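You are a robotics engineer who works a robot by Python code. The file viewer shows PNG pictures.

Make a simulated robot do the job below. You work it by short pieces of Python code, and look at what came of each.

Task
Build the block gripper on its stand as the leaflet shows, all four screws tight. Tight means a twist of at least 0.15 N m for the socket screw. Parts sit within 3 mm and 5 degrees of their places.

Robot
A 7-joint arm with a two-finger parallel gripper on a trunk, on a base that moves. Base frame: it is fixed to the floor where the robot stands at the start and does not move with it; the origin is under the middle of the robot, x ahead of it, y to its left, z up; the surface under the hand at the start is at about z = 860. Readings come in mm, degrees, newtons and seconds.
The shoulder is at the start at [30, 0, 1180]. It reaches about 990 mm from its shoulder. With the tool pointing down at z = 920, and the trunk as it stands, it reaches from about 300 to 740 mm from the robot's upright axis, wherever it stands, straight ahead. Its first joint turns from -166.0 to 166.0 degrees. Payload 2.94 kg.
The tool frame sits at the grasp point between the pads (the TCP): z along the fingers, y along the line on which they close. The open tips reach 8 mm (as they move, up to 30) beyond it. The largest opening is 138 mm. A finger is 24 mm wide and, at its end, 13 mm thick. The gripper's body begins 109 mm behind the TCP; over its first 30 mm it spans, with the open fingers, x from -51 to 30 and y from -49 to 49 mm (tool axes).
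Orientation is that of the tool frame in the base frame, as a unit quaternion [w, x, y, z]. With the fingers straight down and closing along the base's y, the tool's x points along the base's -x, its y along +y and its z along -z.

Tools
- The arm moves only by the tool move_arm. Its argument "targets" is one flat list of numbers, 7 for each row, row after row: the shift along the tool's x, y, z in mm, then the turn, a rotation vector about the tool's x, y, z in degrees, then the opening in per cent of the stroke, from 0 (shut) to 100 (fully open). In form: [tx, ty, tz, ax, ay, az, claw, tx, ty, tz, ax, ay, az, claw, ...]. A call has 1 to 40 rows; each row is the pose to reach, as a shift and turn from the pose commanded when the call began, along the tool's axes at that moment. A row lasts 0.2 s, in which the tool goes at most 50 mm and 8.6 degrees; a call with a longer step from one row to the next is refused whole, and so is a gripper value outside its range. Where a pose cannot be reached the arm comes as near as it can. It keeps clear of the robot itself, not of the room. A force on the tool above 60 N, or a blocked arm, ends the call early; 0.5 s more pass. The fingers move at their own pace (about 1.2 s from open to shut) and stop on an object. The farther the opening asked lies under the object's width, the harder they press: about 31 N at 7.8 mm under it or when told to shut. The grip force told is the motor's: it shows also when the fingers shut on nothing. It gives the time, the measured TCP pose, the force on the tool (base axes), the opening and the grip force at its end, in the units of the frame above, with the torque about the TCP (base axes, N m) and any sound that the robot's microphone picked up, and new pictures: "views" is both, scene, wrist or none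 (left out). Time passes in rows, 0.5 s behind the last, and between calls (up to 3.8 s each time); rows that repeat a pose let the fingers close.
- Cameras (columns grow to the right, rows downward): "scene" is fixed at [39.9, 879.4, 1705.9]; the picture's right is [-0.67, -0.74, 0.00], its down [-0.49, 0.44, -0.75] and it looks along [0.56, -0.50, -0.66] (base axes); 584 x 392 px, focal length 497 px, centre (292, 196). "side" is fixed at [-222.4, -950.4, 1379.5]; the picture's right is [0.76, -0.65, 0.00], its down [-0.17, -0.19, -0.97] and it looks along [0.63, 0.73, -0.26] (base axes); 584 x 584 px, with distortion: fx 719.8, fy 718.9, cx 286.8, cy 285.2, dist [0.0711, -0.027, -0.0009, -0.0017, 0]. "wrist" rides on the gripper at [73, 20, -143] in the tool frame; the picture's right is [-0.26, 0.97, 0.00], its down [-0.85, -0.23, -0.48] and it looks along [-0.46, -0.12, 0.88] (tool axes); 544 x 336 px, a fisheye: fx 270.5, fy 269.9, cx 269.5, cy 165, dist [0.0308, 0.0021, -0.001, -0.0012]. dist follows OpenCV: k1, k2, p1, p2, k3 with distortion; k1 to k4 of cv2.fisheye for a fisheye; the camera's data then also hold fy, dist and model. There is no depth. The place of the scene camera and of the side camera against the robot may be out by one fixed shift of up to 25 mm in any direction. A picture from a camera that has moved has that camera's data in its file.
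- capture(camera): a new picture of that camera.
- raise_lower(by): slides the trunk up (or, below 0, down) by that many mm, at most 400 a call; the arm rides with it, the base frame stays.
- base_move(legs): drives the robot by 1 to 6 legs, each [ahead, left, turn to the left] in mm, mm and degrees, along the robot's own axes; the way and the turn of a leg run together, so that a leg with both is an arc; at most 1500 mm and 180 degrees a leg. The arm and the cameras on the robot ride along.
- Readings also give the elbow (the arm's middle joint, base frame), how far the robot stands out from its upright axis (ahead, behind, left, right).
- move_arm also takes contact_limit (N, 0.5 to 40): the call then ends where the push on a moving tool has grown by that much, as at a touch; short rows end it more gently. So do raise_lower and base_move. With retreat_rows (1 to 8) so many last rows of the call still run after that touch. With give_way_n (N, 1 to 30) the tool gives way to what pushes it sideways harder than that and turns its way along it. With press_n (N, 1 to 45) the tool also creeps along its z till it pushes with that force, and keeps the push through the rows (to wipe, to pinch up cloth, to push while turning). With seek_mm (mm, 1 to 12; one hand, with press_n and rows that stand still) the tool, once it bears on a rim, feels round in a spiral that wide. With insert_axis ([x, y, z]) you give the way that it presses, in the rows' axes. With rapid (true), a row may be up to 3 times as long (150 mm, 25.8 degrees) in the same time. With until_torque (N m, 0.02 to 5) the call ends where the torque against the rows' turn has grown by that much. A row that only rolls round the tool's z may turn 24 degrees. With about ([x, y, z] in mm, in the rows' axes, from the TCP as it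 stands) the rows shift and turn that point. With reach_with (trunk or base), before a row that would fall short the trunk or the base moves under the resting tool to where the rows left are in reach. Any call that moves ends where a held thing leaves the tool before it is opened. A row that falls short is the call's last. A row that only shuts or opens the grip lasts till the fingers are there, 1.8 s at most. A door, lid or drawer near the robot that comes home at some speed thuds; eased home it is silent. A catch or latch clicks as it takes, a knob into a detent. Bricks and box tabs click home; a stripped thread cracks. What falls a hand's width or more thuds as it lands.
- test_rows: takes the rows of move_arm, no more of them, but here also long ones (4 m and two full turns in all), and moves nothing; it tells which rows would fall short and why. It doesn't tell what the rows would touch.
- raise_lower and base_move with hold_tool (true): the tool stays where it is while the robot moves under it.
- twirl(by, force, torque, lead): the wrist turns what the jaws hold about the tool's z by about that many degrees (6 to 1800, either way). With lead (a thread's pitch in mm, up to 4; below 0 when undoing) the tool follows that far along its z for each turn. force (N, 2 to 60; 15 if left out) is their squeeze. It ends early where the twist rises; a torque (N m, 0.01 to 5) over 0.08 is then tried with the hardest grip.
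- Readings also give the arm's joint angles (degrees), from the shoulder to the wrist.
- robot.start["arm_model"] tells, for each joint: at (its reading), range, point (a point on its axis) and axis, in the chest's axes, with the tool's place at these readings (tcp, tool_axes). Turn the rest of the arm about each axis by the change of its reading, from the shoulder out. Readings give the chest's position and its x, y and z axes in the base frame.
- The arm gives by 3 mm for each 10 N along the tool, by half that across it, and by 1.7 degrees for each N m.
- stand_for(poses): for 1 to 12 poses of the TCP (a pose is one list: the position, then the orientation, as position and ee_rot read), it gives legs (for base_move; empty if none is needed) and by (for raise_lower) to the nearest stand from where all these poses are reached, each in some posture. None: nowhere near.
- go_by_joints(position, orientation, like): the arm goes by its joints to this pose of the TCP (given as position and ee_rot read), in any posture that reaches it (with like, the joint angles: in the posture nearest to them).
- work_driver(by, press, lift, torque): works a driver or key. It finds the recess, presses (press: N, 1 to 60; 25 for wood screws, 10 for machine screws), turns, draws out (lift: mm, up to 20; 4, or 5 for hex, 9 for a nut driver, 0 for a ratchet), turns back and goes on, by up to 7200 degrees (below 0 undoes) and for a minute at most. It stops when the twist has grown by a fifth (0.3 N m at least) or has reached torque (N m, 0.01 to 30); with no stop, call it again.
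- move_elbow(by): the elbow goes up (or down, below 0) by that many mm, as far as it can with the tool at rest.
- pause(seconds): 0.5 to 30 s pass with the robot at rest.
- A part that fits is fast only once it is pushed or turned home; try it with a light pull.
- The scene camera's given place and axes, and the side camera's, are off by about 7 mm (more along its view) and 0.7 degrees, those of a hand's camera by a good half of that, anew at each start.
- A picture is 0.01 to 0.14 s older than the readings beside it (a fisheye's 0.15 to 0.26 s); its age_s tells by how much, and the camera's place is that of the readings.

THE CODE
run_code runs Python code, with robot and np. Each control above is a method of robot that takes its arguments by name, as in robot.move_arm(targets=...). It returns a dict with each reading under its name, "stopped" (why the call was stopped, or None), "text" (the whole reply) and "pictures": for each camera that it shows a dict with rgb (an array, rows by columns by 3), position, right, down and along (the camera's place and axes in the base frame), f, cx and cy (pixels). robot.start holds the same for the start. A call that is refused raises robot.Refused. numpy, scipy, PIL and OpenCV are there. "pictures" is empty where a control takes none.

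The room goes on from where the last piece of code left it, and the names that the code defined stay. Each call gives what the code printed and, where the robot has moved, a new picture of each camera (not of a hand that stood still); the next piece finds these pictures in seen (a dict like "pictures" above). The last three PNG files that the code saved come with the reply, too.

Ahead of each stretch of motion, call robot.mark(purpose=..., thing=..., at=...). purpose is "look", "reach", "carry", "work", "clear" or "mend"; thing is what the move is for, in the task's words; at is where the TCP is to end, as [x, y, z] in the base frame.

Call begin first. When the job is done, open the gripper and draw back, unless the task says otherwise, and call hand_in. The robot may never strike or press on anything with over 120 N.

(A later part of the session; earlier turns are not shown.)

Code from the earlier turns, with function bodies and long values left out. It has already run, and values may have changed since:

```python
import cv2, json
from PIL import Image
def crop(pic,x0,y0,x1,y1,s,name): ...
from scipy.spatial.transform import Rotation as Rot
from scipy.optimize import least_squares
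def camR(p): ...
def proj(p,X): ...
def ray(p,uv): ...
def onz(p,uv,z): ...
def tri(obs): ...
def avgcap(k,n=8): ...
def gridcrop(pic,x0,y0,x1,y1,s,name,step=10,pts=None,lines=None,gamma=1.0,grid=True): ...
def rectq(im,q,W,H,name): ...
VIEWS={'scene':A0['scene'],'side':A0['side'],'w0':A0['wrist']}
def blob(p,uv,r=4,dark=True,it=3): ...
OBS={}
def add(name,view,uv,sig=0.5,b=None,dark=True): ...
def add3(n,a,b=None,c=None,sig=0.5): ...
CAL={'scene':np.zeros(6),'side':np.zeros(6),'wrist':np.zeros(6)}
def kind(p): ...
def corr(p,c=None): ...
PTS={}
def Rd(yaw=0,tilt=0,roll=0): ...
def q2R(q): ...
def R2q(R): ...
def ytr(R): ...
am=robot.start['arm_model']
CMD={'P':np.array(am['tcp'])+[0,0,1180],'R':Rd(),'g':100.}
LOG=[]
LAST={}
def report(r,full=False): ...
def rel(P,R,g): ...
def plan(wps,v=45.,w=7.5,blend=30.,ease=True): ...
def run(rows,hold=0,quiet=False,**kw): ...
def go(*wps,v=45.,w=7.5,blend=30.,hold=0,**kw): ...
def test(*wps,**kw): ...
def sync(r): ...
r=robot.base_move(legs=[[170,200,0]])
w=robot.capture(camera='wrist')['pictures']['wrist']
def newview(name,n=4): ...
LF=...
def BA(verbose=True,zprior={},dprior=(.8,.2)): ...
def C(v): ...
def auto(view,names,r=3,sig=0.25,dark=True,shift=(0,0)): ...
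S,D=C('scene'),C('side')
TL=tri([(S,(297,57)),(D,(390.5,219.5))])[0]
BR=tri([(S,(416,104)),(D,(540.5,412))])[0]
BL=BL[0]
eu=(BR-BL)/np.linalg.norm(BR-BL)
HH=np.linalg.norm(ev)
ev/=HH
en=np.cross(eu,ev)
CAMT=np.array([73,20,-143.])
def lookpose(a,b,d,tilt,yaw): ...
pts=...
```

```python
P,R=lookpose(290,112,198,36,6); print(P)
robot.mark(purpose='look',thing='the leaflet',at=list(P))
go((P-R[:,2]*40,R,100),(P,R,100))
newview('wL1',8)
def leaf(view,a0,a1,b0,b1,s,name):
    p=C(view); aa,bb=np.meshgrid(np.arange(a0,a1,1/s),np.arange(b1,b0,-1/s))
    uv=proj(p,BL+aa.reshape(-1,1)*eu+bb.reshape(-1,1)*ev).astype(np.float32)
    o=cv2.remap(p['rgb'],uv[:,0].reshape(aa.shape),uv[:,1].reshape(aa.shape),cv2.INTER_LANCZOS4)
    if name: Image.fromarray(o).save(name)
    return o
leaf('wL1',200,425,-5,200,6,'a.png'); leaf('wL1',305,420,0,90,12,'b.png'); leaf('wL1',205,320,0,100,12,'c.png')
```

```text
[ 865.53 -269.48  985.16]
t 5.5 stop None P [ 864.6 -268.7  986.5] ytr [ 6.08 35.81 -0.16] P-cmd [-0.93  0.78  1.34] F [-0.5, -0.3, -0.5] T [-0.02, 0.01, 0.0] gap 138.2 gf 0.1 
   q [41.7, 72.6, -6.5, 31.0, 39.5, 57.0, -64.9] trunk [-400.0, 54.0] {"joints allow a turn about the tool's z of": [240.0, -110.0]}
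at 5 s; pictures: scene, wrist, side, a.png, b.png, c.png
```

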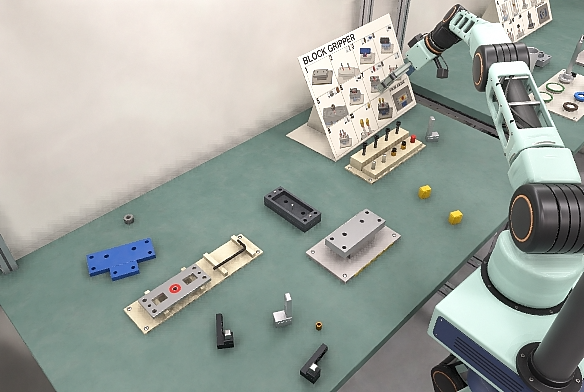

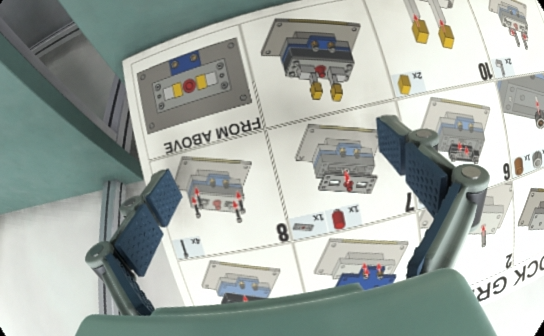

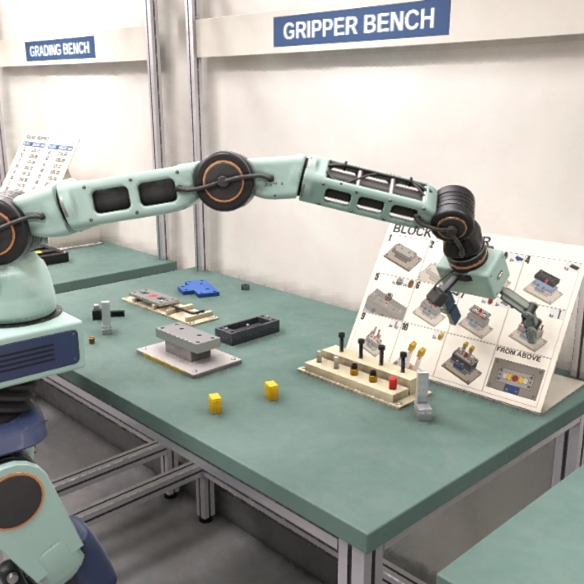

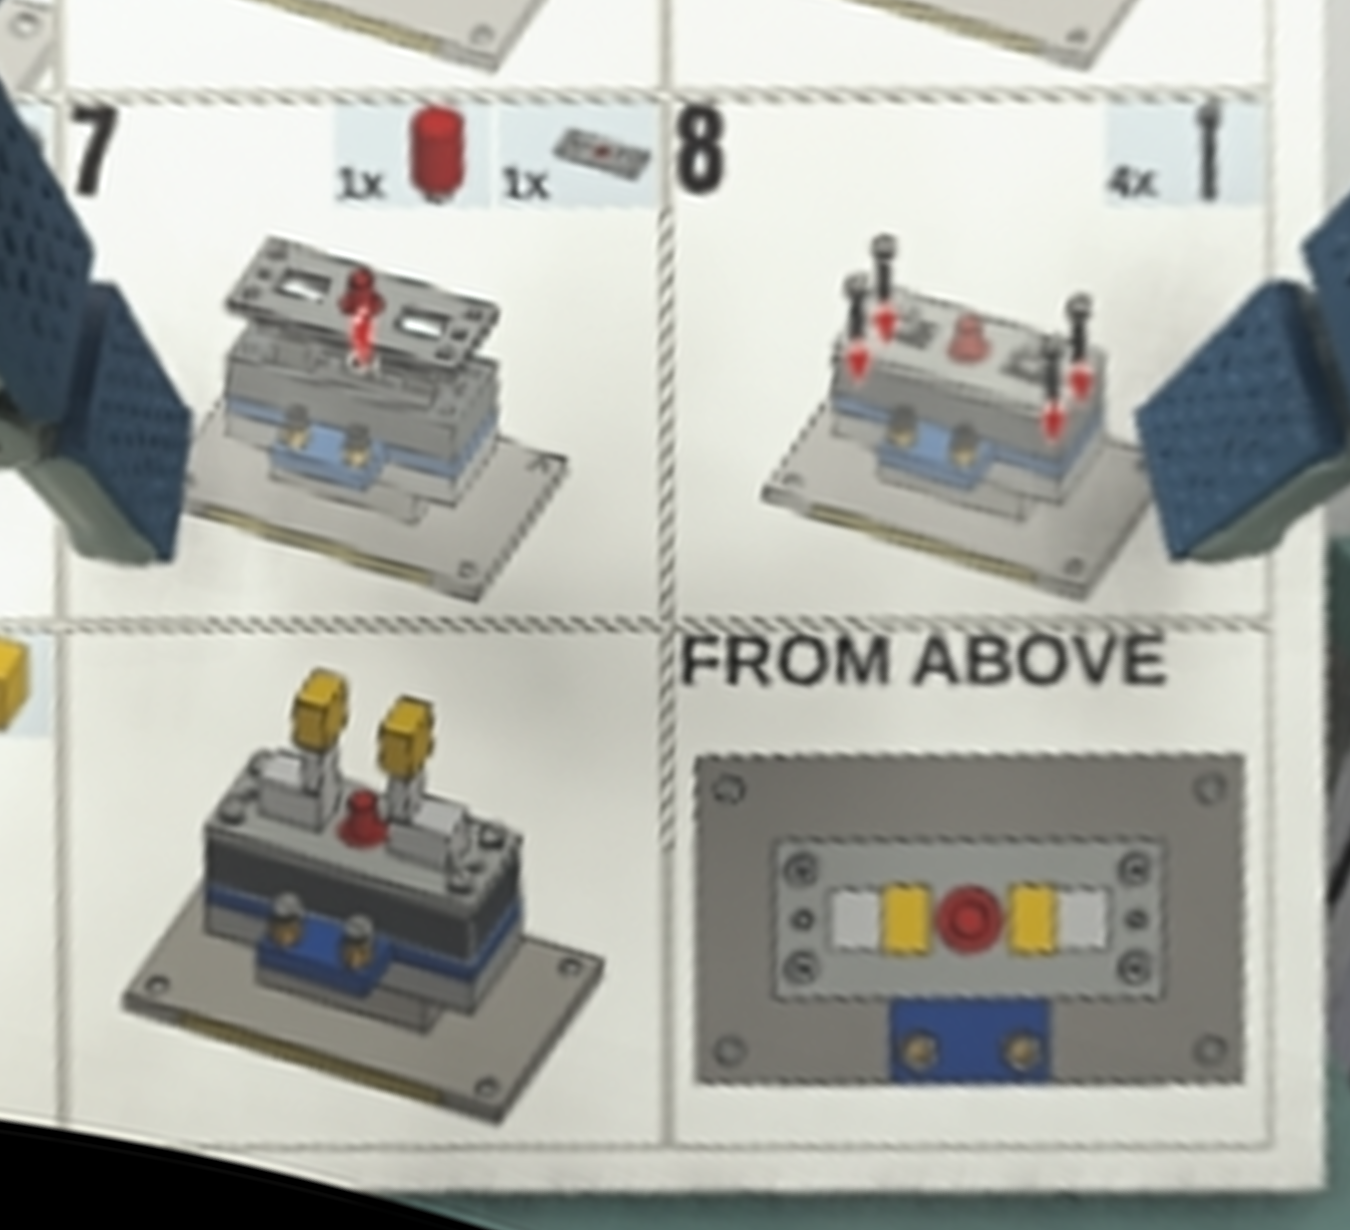

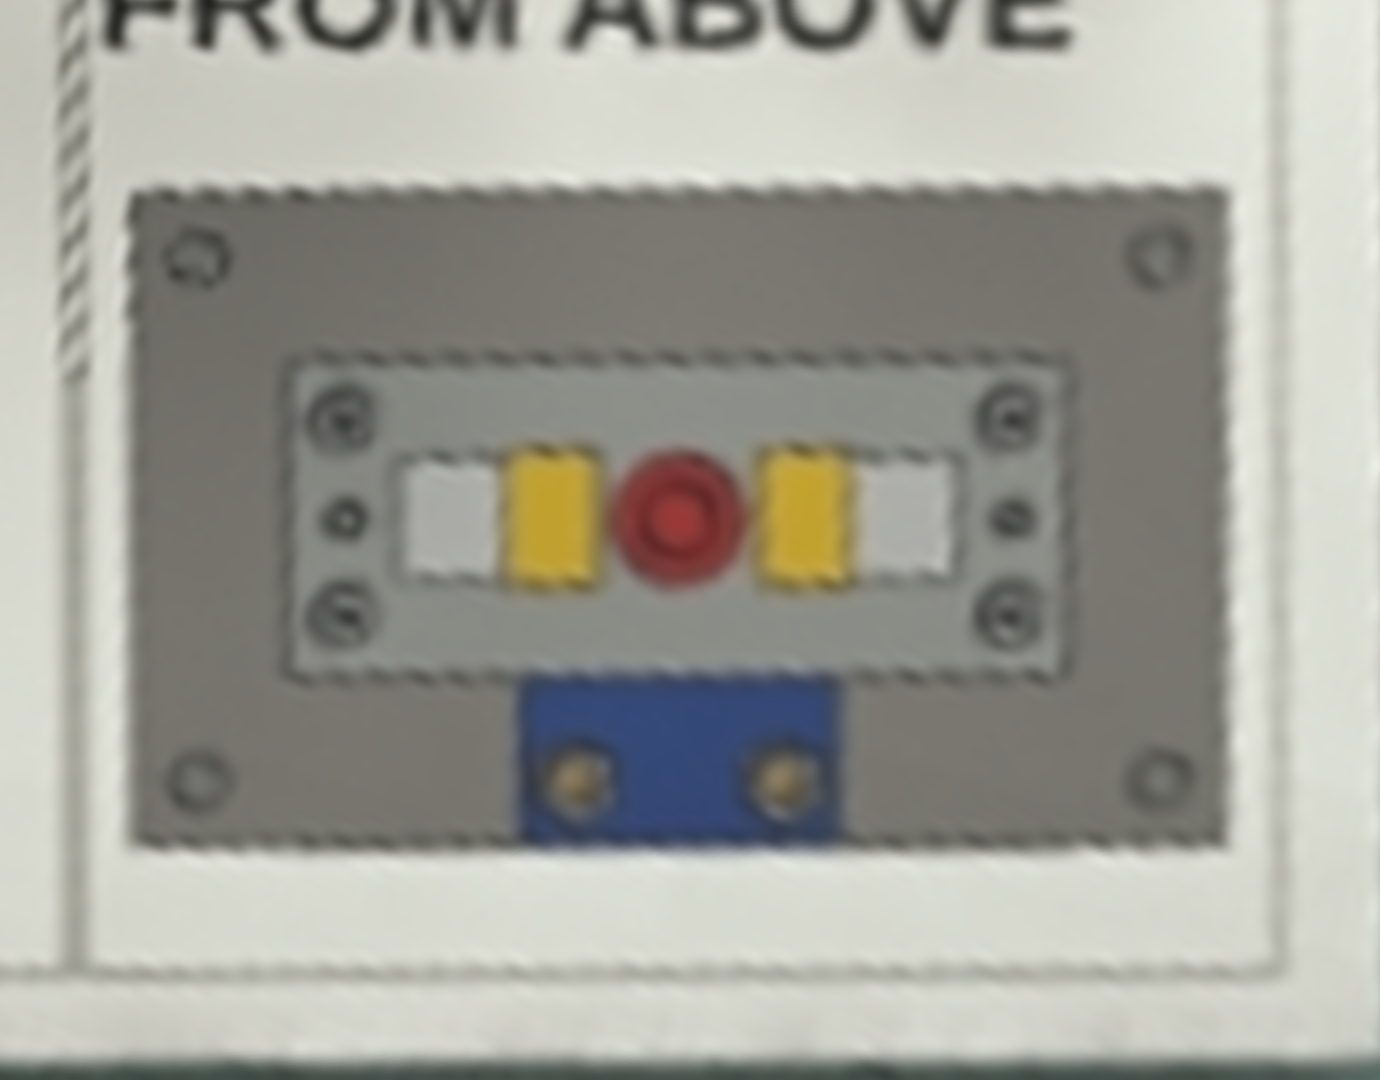

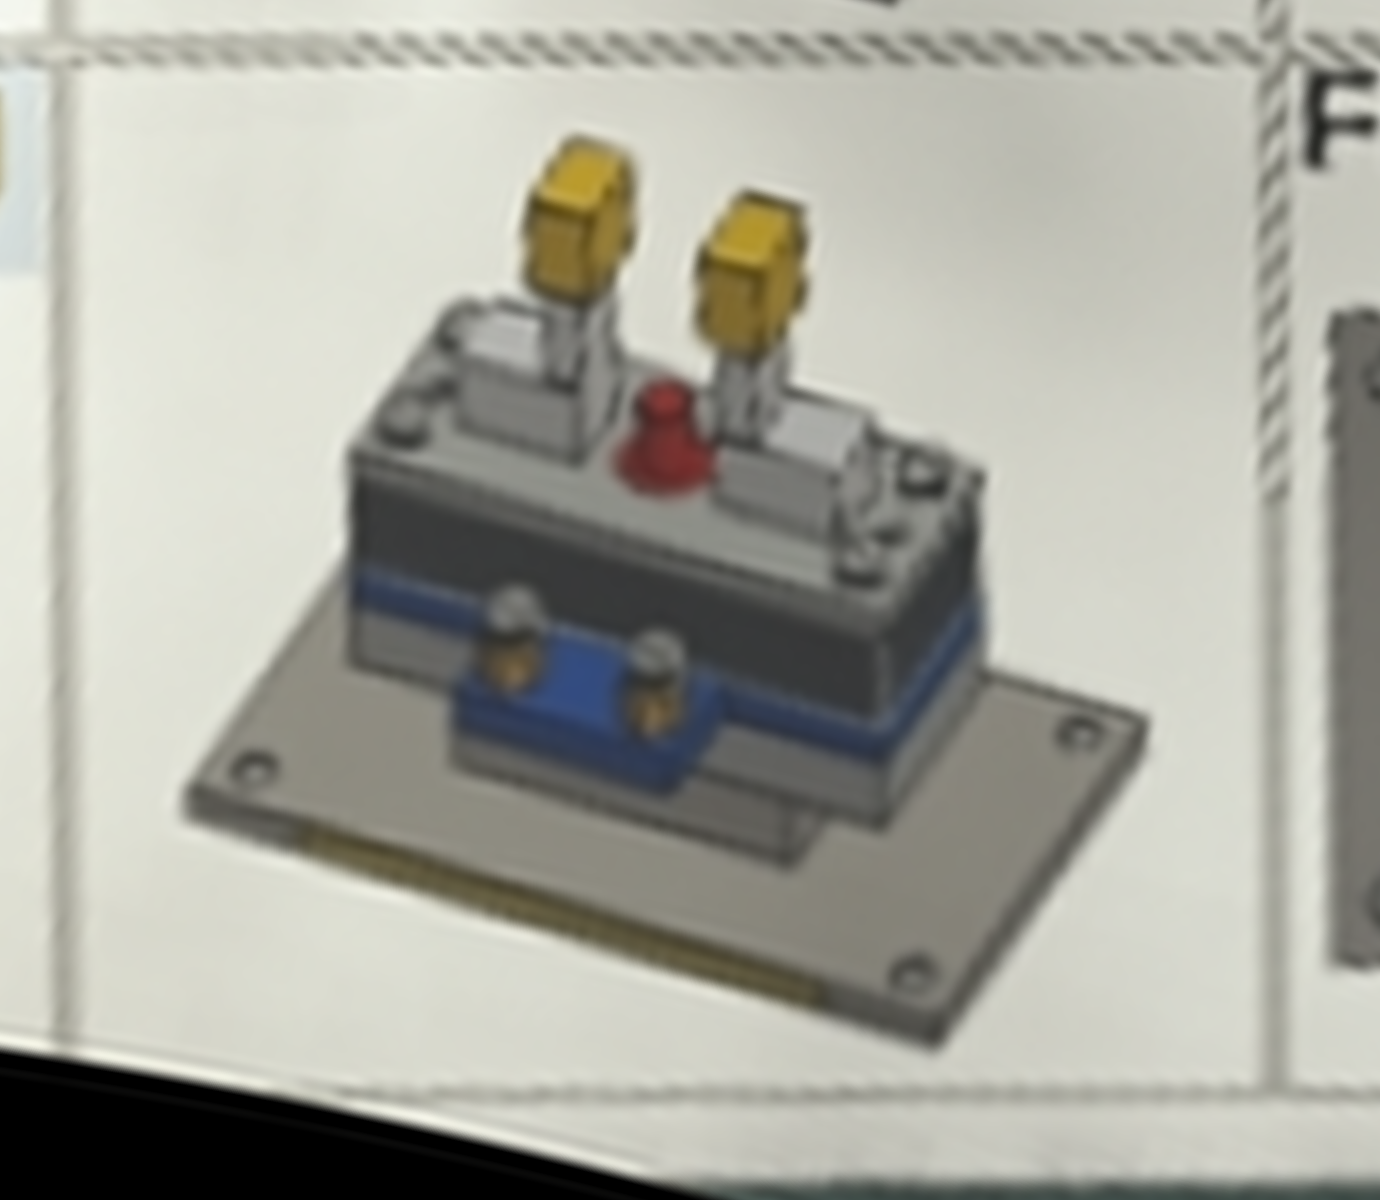

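```python
P,R=lookpose(125,120,198,36,6); print(P)
robot.mark(purpose='look',thing='the leaflet',at=list(P))
go((P,R,100))
newview('wL2',8)
leaf('wL2',0,225,-5,275,4.5,'a.png'); leaf('wL2',110,215,90,185,13,'b.png'); leaf('wL2',5,215,5,100,7,'c.png')
```

```text
[ 852.98 -104.91  992.11]
t 7.2 stop None P [ 853.3 -105.2  992.7] ytr [ 5.81 36.03 -0.08] P-cmd [ 0.32 -0.29  0.59] F [0.4, 0.1, -0.1] T [-0.01, -0.01, 0.0] gap 138.2 gf 0.1 
   q [31.7, 47.7, -1.4, 79.3, 46.3, 32.0, -74.2] trunk [-400.0, 54.0] {"joints allow a turn about the tool's z of": [260.0, -170.0]}
at 7 s; pictures: scene, wrist, side, a.png, b.png, c.png
```

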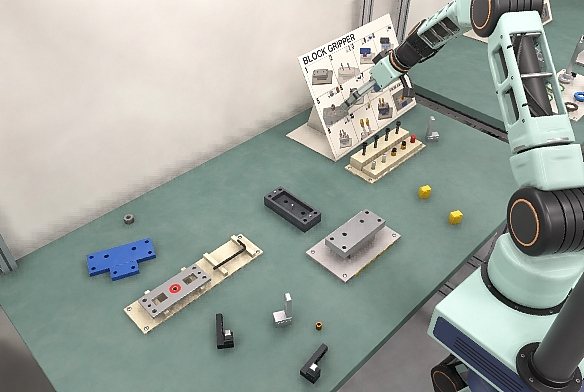

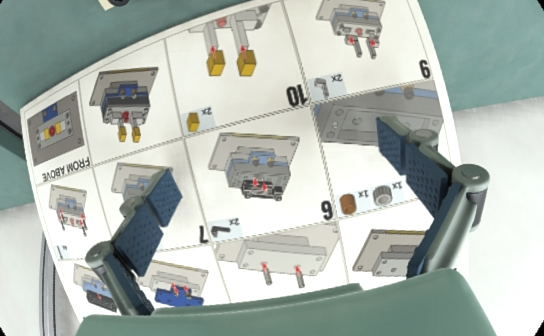

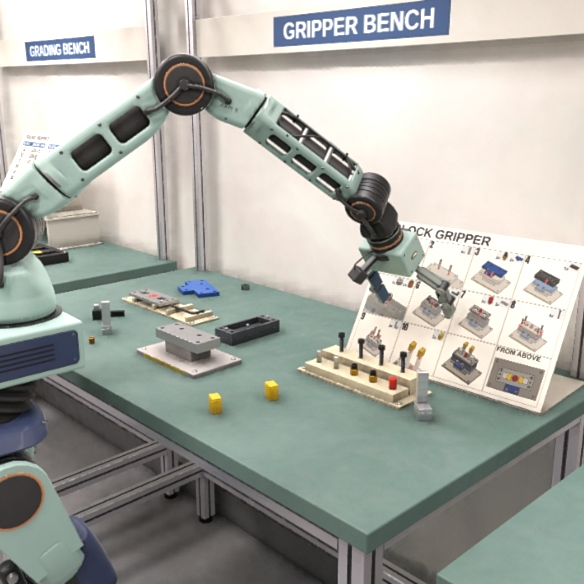

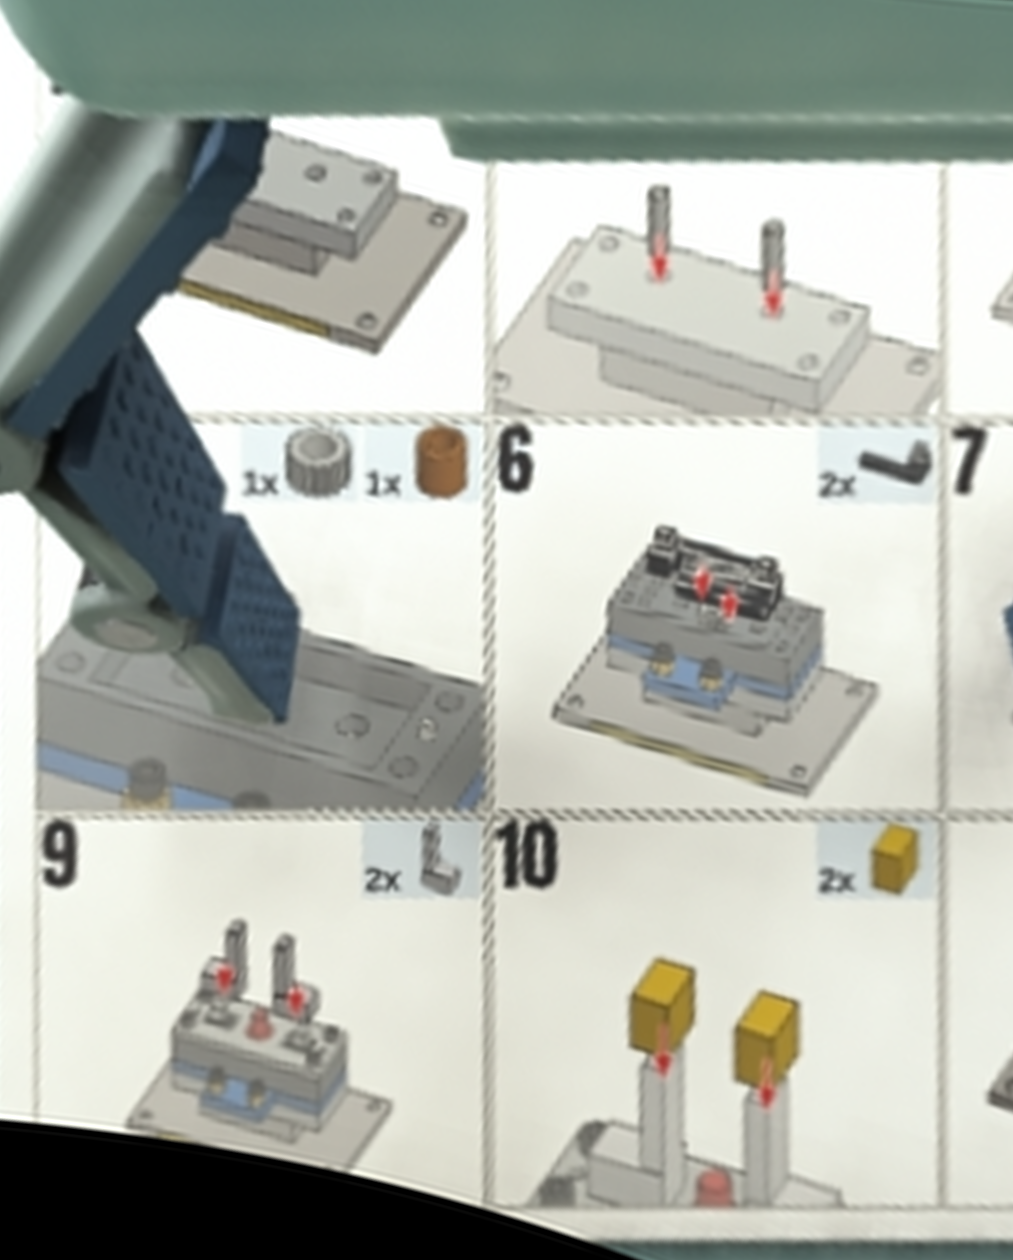

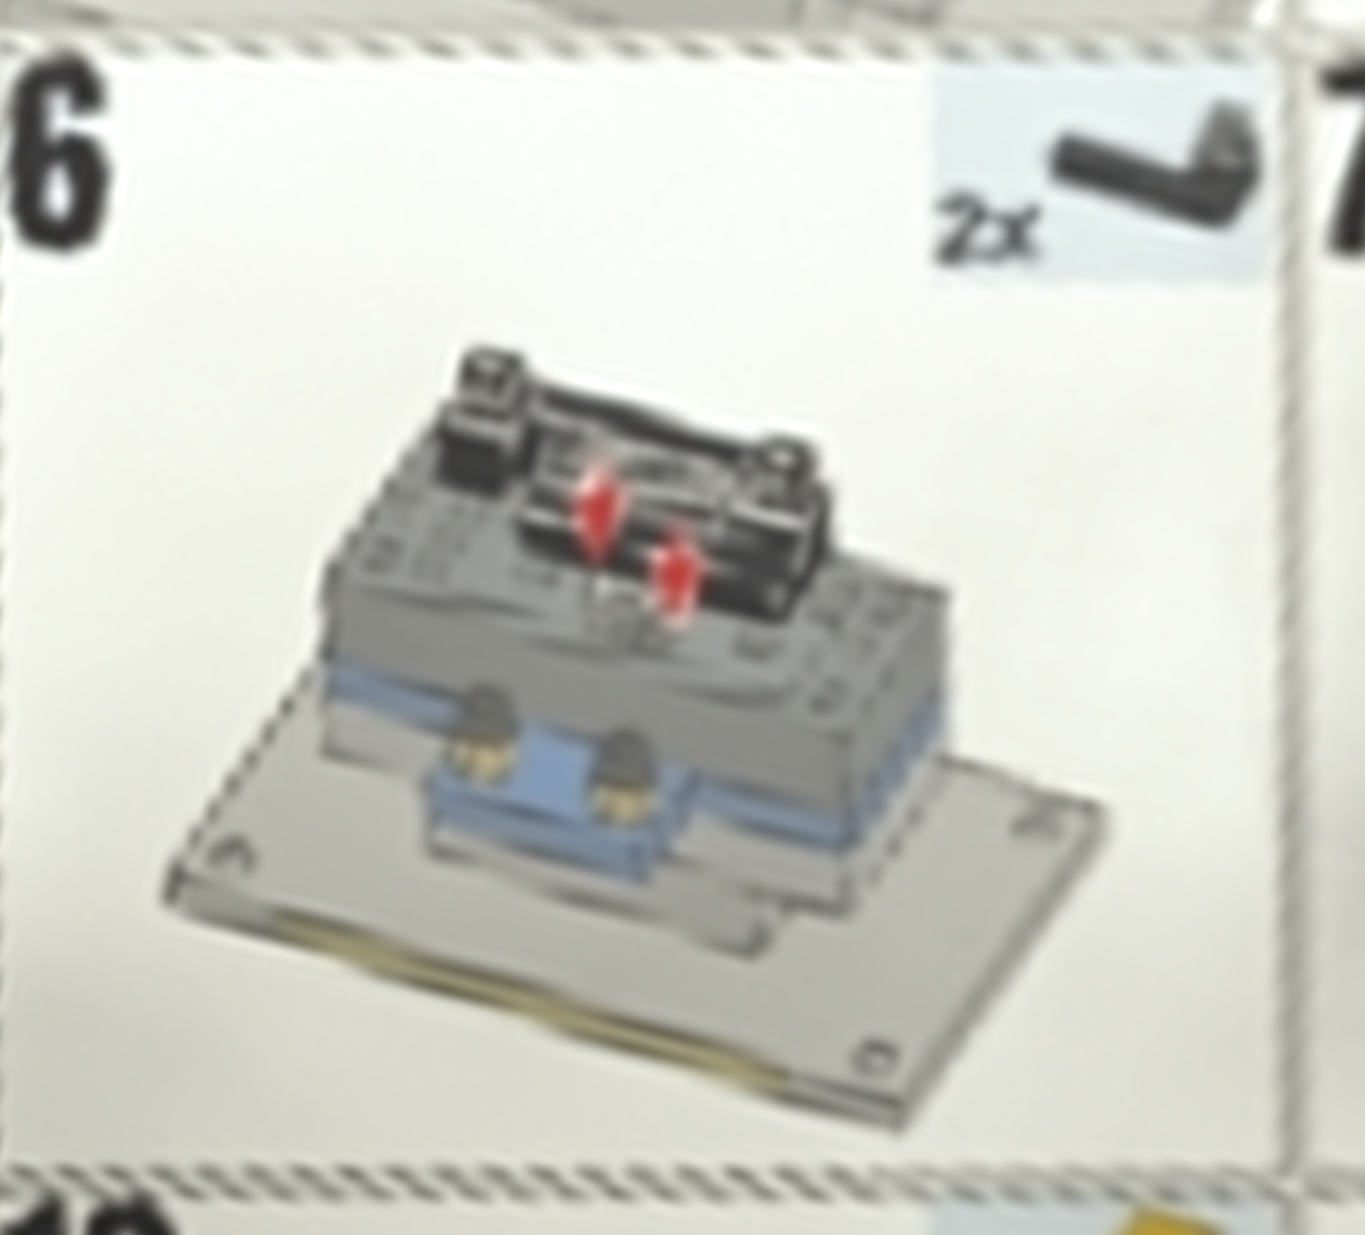

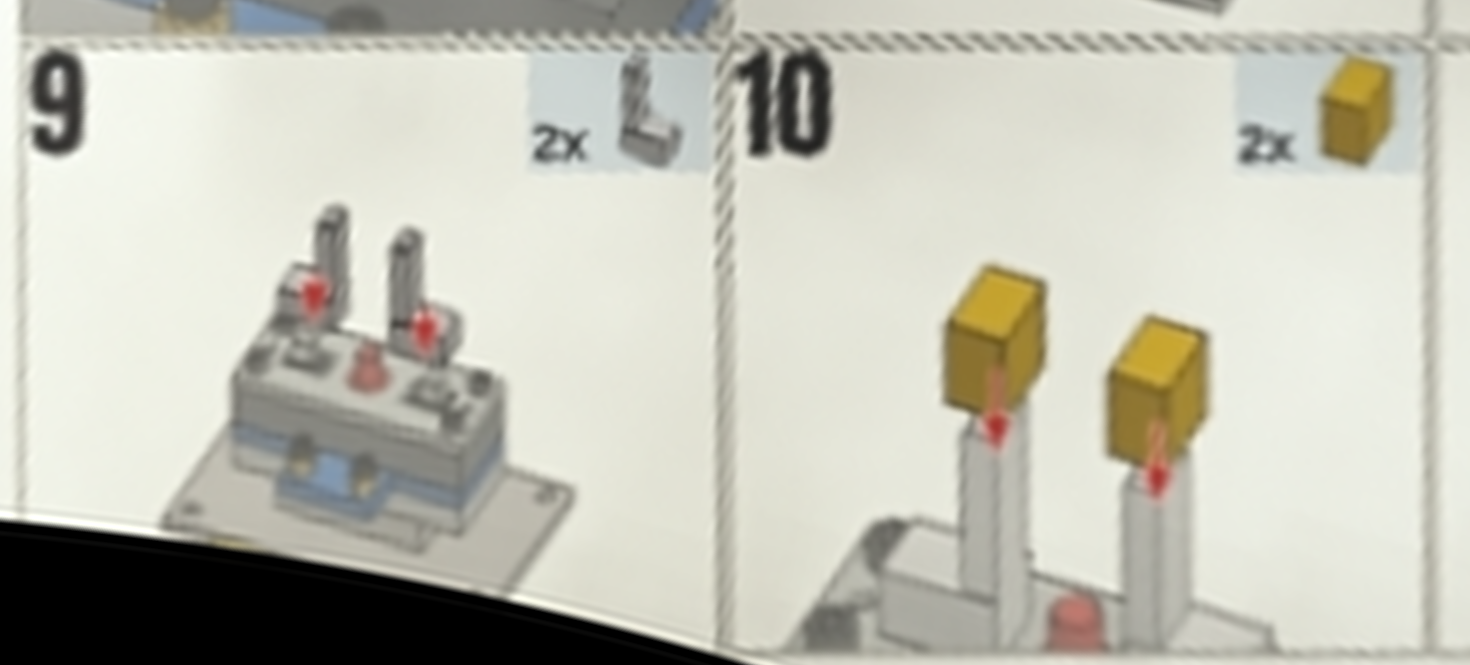

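```python
robot.mark(purpose='reach',thing='first dowel pin',at=[702,0,915])
go(([702.4,0.4,975],Rd(3),20),hold=1)
newview('w2',6); SD={k:avgcap(k,3) for k in ('scene','side')}
pts=proj(C('w2'),np.array(list(PTS.values())))
gridcrop(VIEWS['w2'],0,0,544,336,3,'a.png',step=20,pts=pts)
gridcrop(VIEWS['w2'],200,80,360,240,8,'b.png',step=5,pts=proj(C('w2'),[CMD['P']+CMD['R']@np.array([x,y,z]) for x in (-12,12) for y in (-13.8,13.8) for z in (28,)]),gamma=0.7)
gridcrop(SD['side'],280,240,400,380,9,'c.png',step=5,pts=proj(C(SD['side']),[CMD['P']+CMD['R']@np.array([x,y,z]) for x in (-12,12) for y in (-13.8,13.8) for z in (28,)]))
```

```text
t 9.1 stop None P [704.    1.4 975.7] ytr [ 2.86  0.11 -0.23] P-cmd [1.6 1.  0.7] F [-0.4, 0.1, 0.6] T [-0.01, 0.04, -0.02] gap 28.1 gf 0.1 
   q [3.4, 40.3, -25.2, 91.7, 20.1, 52.4, -38.9] trunk [-400.0, 54.0] {"joints allow a turn about the tool's z of": [240.0, -190.0]}
at 9 s; pictures: scene, wrist, side, a.png, b.png, c.png
```

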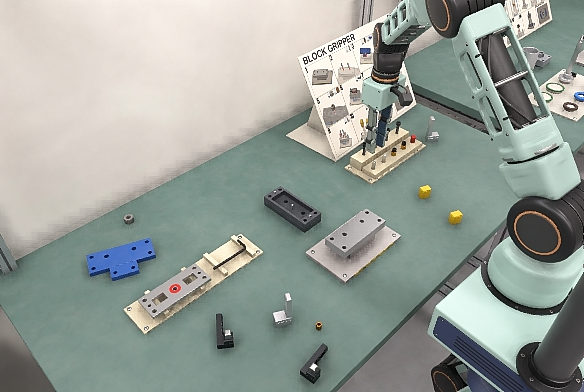

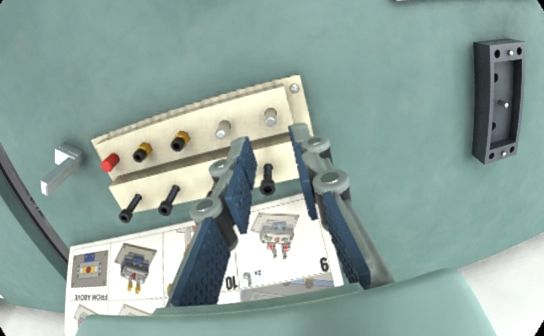

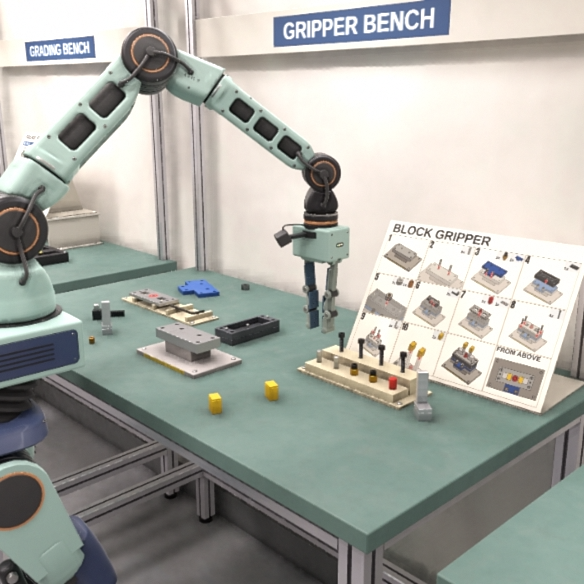

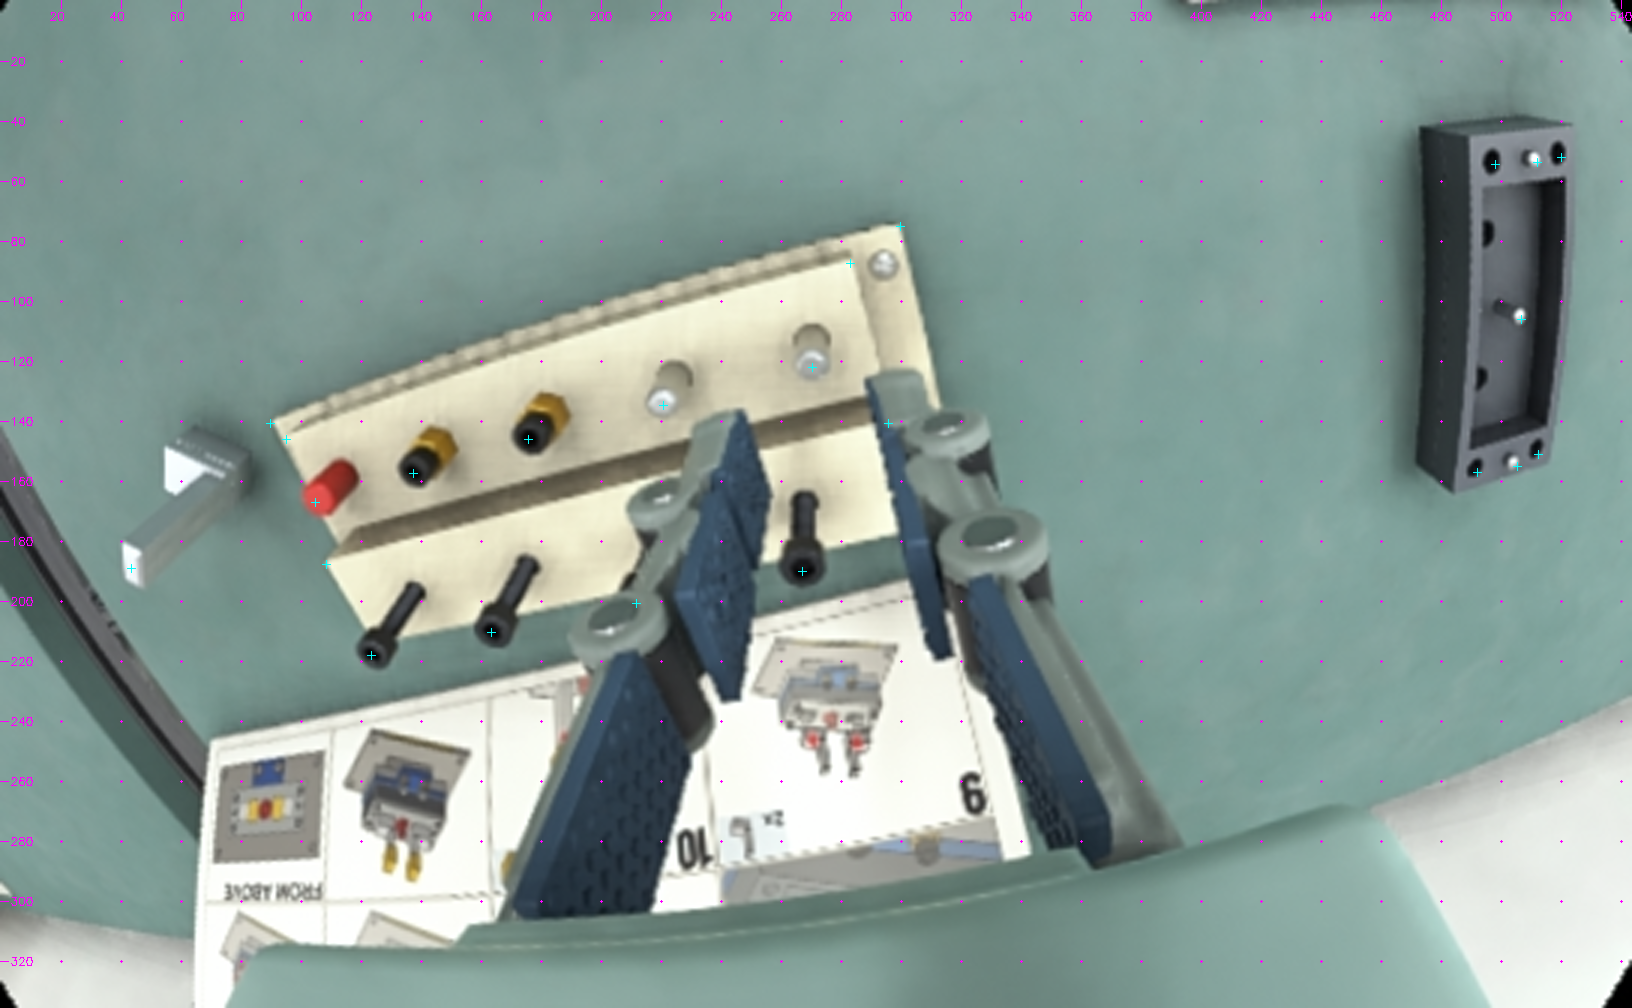

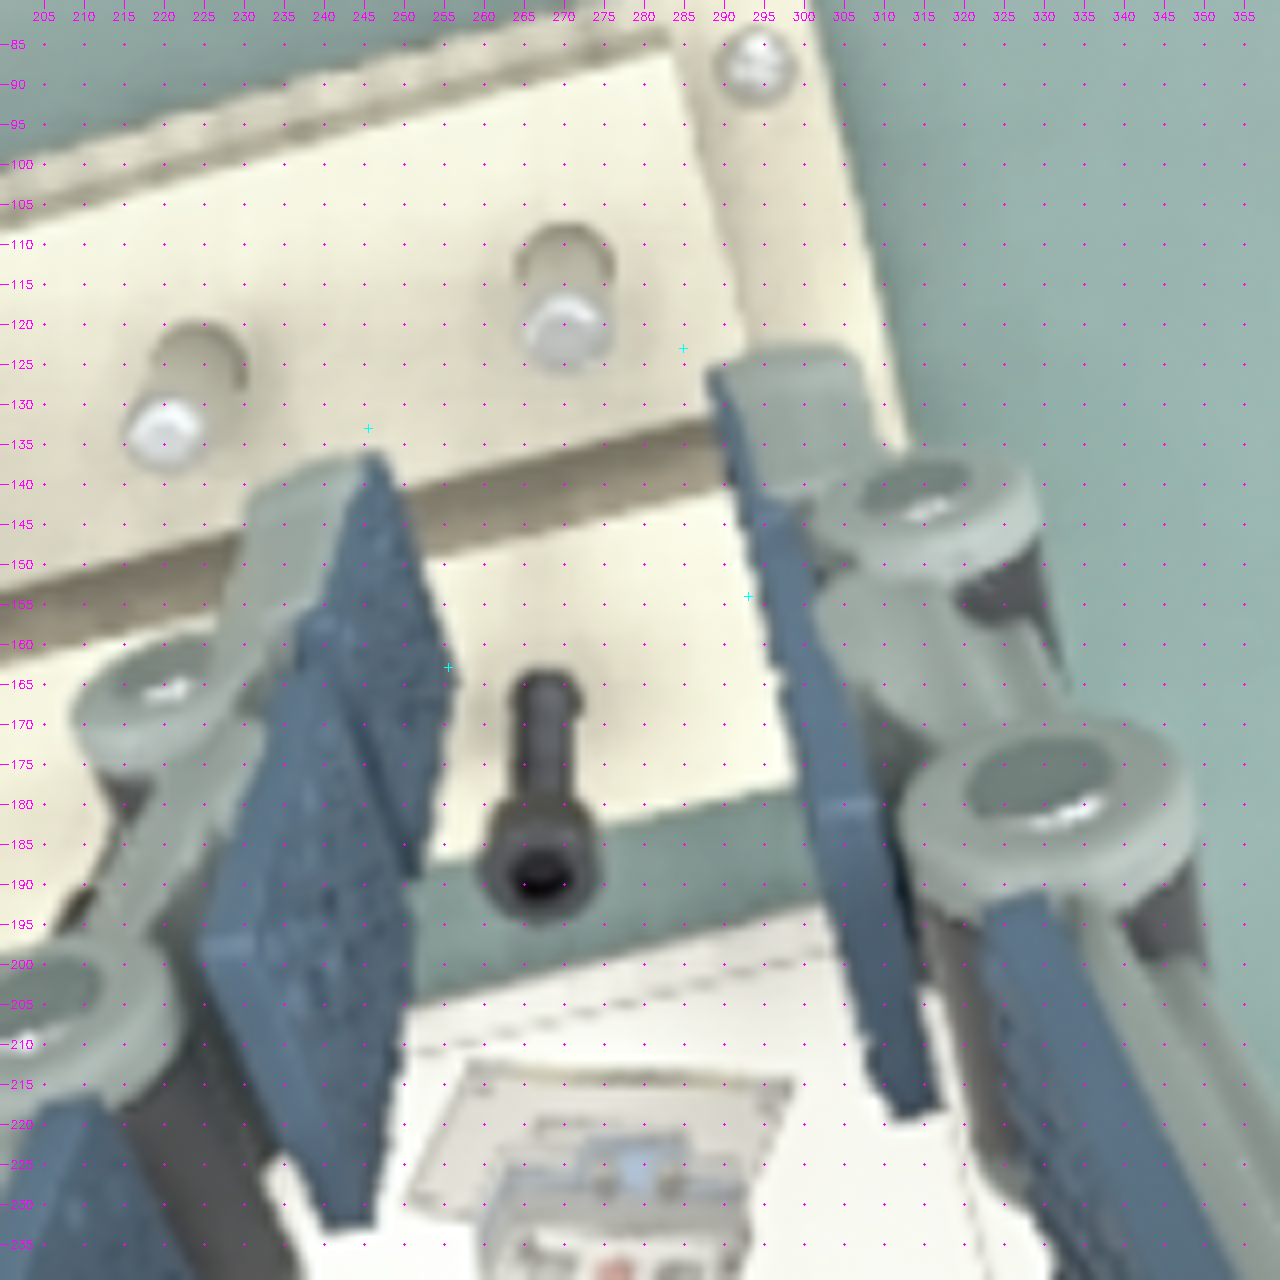

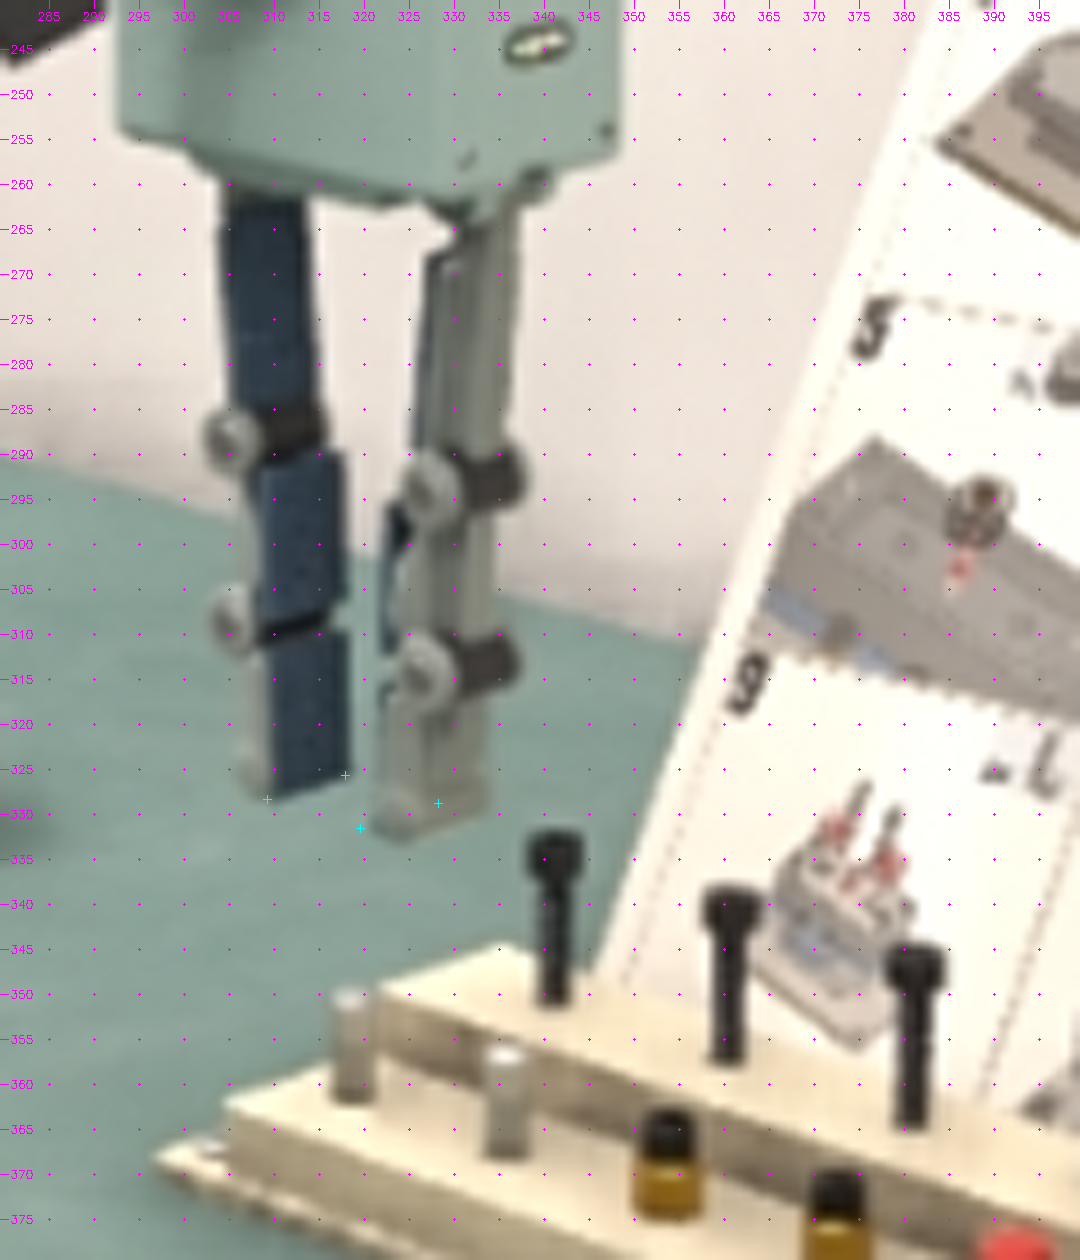

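```python
auto('w2',['hNR','hNL','hFR','hFL'],4,0.4,shift=(-0.7,-1))
for n,uv in dict(pin1=(270.3,121.2),pin2=(220.2,133.6),scr1=(267.2,188.3),scr3=(164,209.2),scr4=(124.3,217.2),fit1=(176.5,145),fit2=(138.2,156.3),knob=(106,165.8),fingR=(44,187.5),rkNL=(299.3,74.2),rkNR=(90.6,140),rkUNR=(109,186.8),hpinN=(511.2,52.3),hpinF=(504,153.7),hshaft=(506.2,105)).items(): add(n,'w2',uv,0.4)
BA(['sFR','sNR','sFL','sNL','sPR','sPL','pin1','pin2','fit1','fit2','knob','scr1','scr4','hshaft','bNL','rkNL','rkTNL','rkUNL'])
for v in ['w0','w1','wL1','wL2','w2']:
    p=VIEWS[v]; P,R,g=p.get('cmd',(np.array(am['tcp'])+[0,0,1180],Rd(),100))
    print(v,R.T@(p['position']-P), (camR(p)@R).round(4).tolist())
gridcrop(VIEWS['w1'],140,160,200,235,12,'a.png',step=5,gamma=.7); gridcrop(VIEWS['w0'],365,105,425,180,12,'b.png',step=5,gamma=.7)
```

```text
hNR [-1.1 -1.1]; hNL [-1.1 -1.2]; hFR [-0.8 -1.4]; hFL [-0.8 -2.1]; 
scene [ -8.37 -13.48  17.31  -0.09   0.12  -0.41] sd [4.88 6.13 5.54 0.28 0.2  0.24]
side [20.71 -1.91  7.03  0.08  0.07  0.44] sd [5.49 5.36 5.11 0.2  0.21 0.26]
wrist [ 0.02 -0.92 -0.74  0.06 -0.31 -0.08] sd [2.44 2.51 2.94 0.24 0.2  0.23]
scene 59 rms 0.19 [] 
side 59 rms 0.27 [] 
w0 37 rms 0.37 [] [-0.49 -0.53  0.22  0.05 -0.08 -0.02]
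w1 30 rms 0.20 [] [ 0.37  0.13  0.1   0.02 -0.   -0.07]
w2 19 rms 0.11 [] [ 0.11  0.28 -0.38 -0.05 -0.01  0.06]
sFR [574.  173.8 912.9] | sNR [538.  172.2 912.8] | sFL [568.4 295.8 913.1] | sNL [532.4 294.1 913.3] | sPR [562.5 204.2 913.2] | sPL [559.8 264.4 913. ] | pin1 [702.5   0.5 900.2] | pin2 [704.3 -44.8 899.7] | fit1 [706.5 -89.8 897.5] | fit2 [ 708.8 -135.   897. ] | knob [ 710.6 -180.3  896.3] | scr1 [750.5 -12.4 928.4] | scr4 [ 757.6 -163.3  927.8] | hshaft [732.6 265.9 884.5] | bNL [489.  330.4 867. ] | rkNL [674.8  34.4 861.5] | rkTNL [679.8  16.8 877.8] | rkUNL [727.3  18.5 891.4] | 
w0 [  72.2   20.5 -143.9] [[-0.261, 0.9653, -0.0005], [-0.8489, -0.2297, -0.476], [-0.4596, -0.1238, 0.8795]]
w1 [  71.68   20.71 -143.8 ] [[-0.2624, 0.965, -0.0004], [-0.848, -0.2308, -0.477], [-0.4604, -0.1248, 0.8789]]
wL1 [  72.02   21.17 -142.97] [[-0.2622, 0.965, 0.002], [-0.8501, -0.23, -0.4737], [-0.4567, -0.1259, 0.8807]]
wL2 [  72.01   21.84 -141.92] [[-0.2633, 0.9647, 0.0011], [-0.8487, -0.2311, -0.4757], [-0.4586, -0.1262, 0.8796]]
w2 [  72.48   21.32 -142.8 ] [[-0.2626, 0.9649, 0.0042], [-0.8472, -0.2284, -0.4797], [-0.4619, -0.1295, 0.8774]]
at 9 s; pictures: a.png, b.png
```

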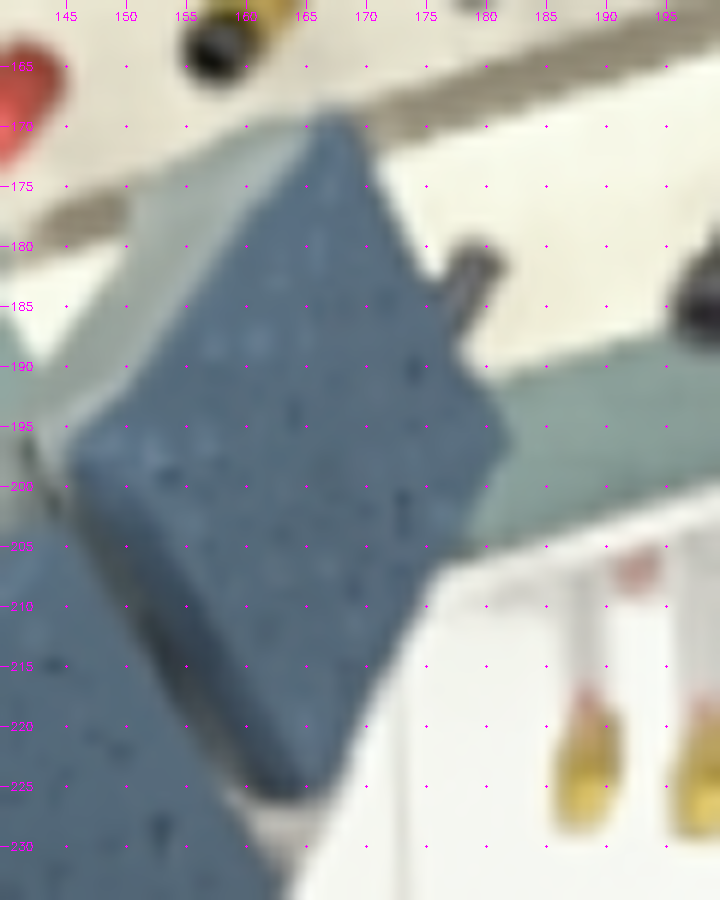

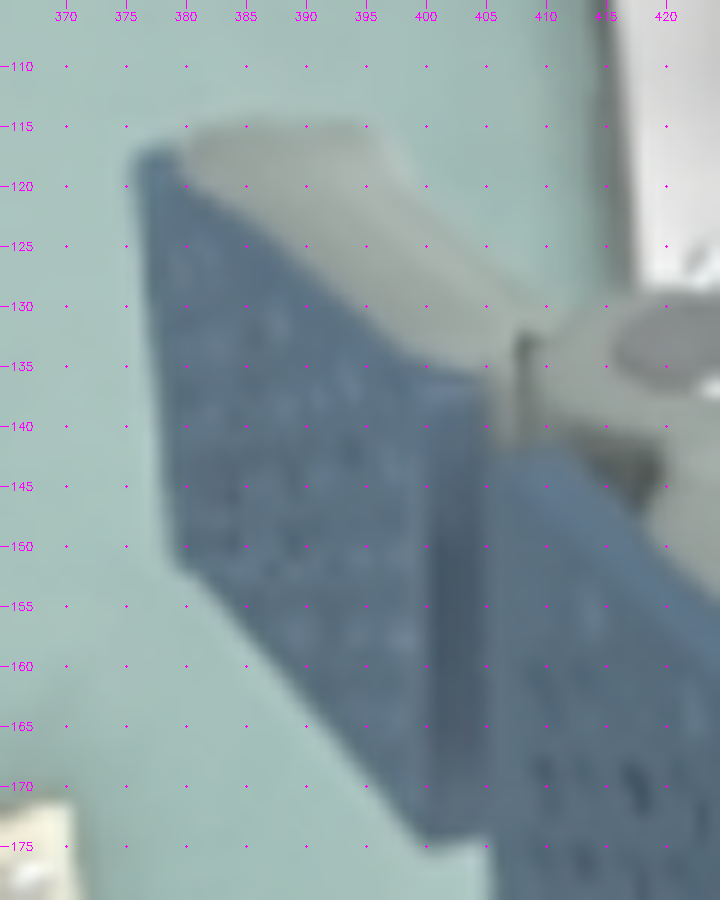

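```python
Rm0=np.mean([camR(VIEWS[v])@VIEWS[v].get('cmd',(0,Rd()))[1] for v in ['w0','w1','wL1','wL2','w2']],0); u_,s_,vt_=np.linalg.svd(Rm0); Rm0=u_@vt_
MOUNT0={k:v for k,v in VIEWS['w0'].items() if k in('f','fy','cx','cy','dist','model')}
MOUNT0.update(position=np.array([72.6,20.4,-143.2]),right=Rm0[0],down=Rm0[1],along=Rm0[2])
FO=[(138.2,-1,1,(168.3,168.0)),(138.2,-1,-1,(182.3,196.3)),(138.2,1,1,(375.6,117.3)),(138.2,1,-1,(378.8,151.5)),(28.1,-1,1,(247.3,135.6)),(28.1,-1,-1,(256.8,165.3)),(28.1,1,1,(287.6,125.4))]
def ff(x):
    c=corr(MOUNT0,x[:6]); r=[]
    for g,sy,sx,uv in FO:
        z=x[6] if g>100 else x[7]
        r+=list((proj(c,[sx*x[8],sy*(g/2+x[9]),z])[0]-uv)/0.4)
    r+=list(x[:3]/3)+list((x[3:6]-CAL['wrist'][3:])/0.2)+[(x[6]-8)/1.0,(x[7]-29)/1.5,(x[8]-12)/.5,x[9]/.4]
    return np.array(r)
s=least_squares(ff,[0,0,0,0,0,0,8,29,12,0]); print(s.x,np.sqrt(np.diag(np.linalg.inv(s.jac.T@s.jac))),s.fun[:14]*.4)
print(corr(MOUNT0,s.x[:6])['position'])
```

```text
[-0.93 -2.17 -2.8   0.05 -0.32 -0.2   8.15 29.01 12.08  0.3 ] [0.65 0.71 0.95 0.19 0.19 0.1  0.82 0.9  0.12 0.19] [-0.19 -0.05 -0.03  0.15 -0.1  -0.06  0.02 -0.13  0.01  0.04  0.3  -0.13 -0.02  0.17]
[  75.97   20.35 -144.63]
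at 9 s; pictures: none, as the robot has not moved
```

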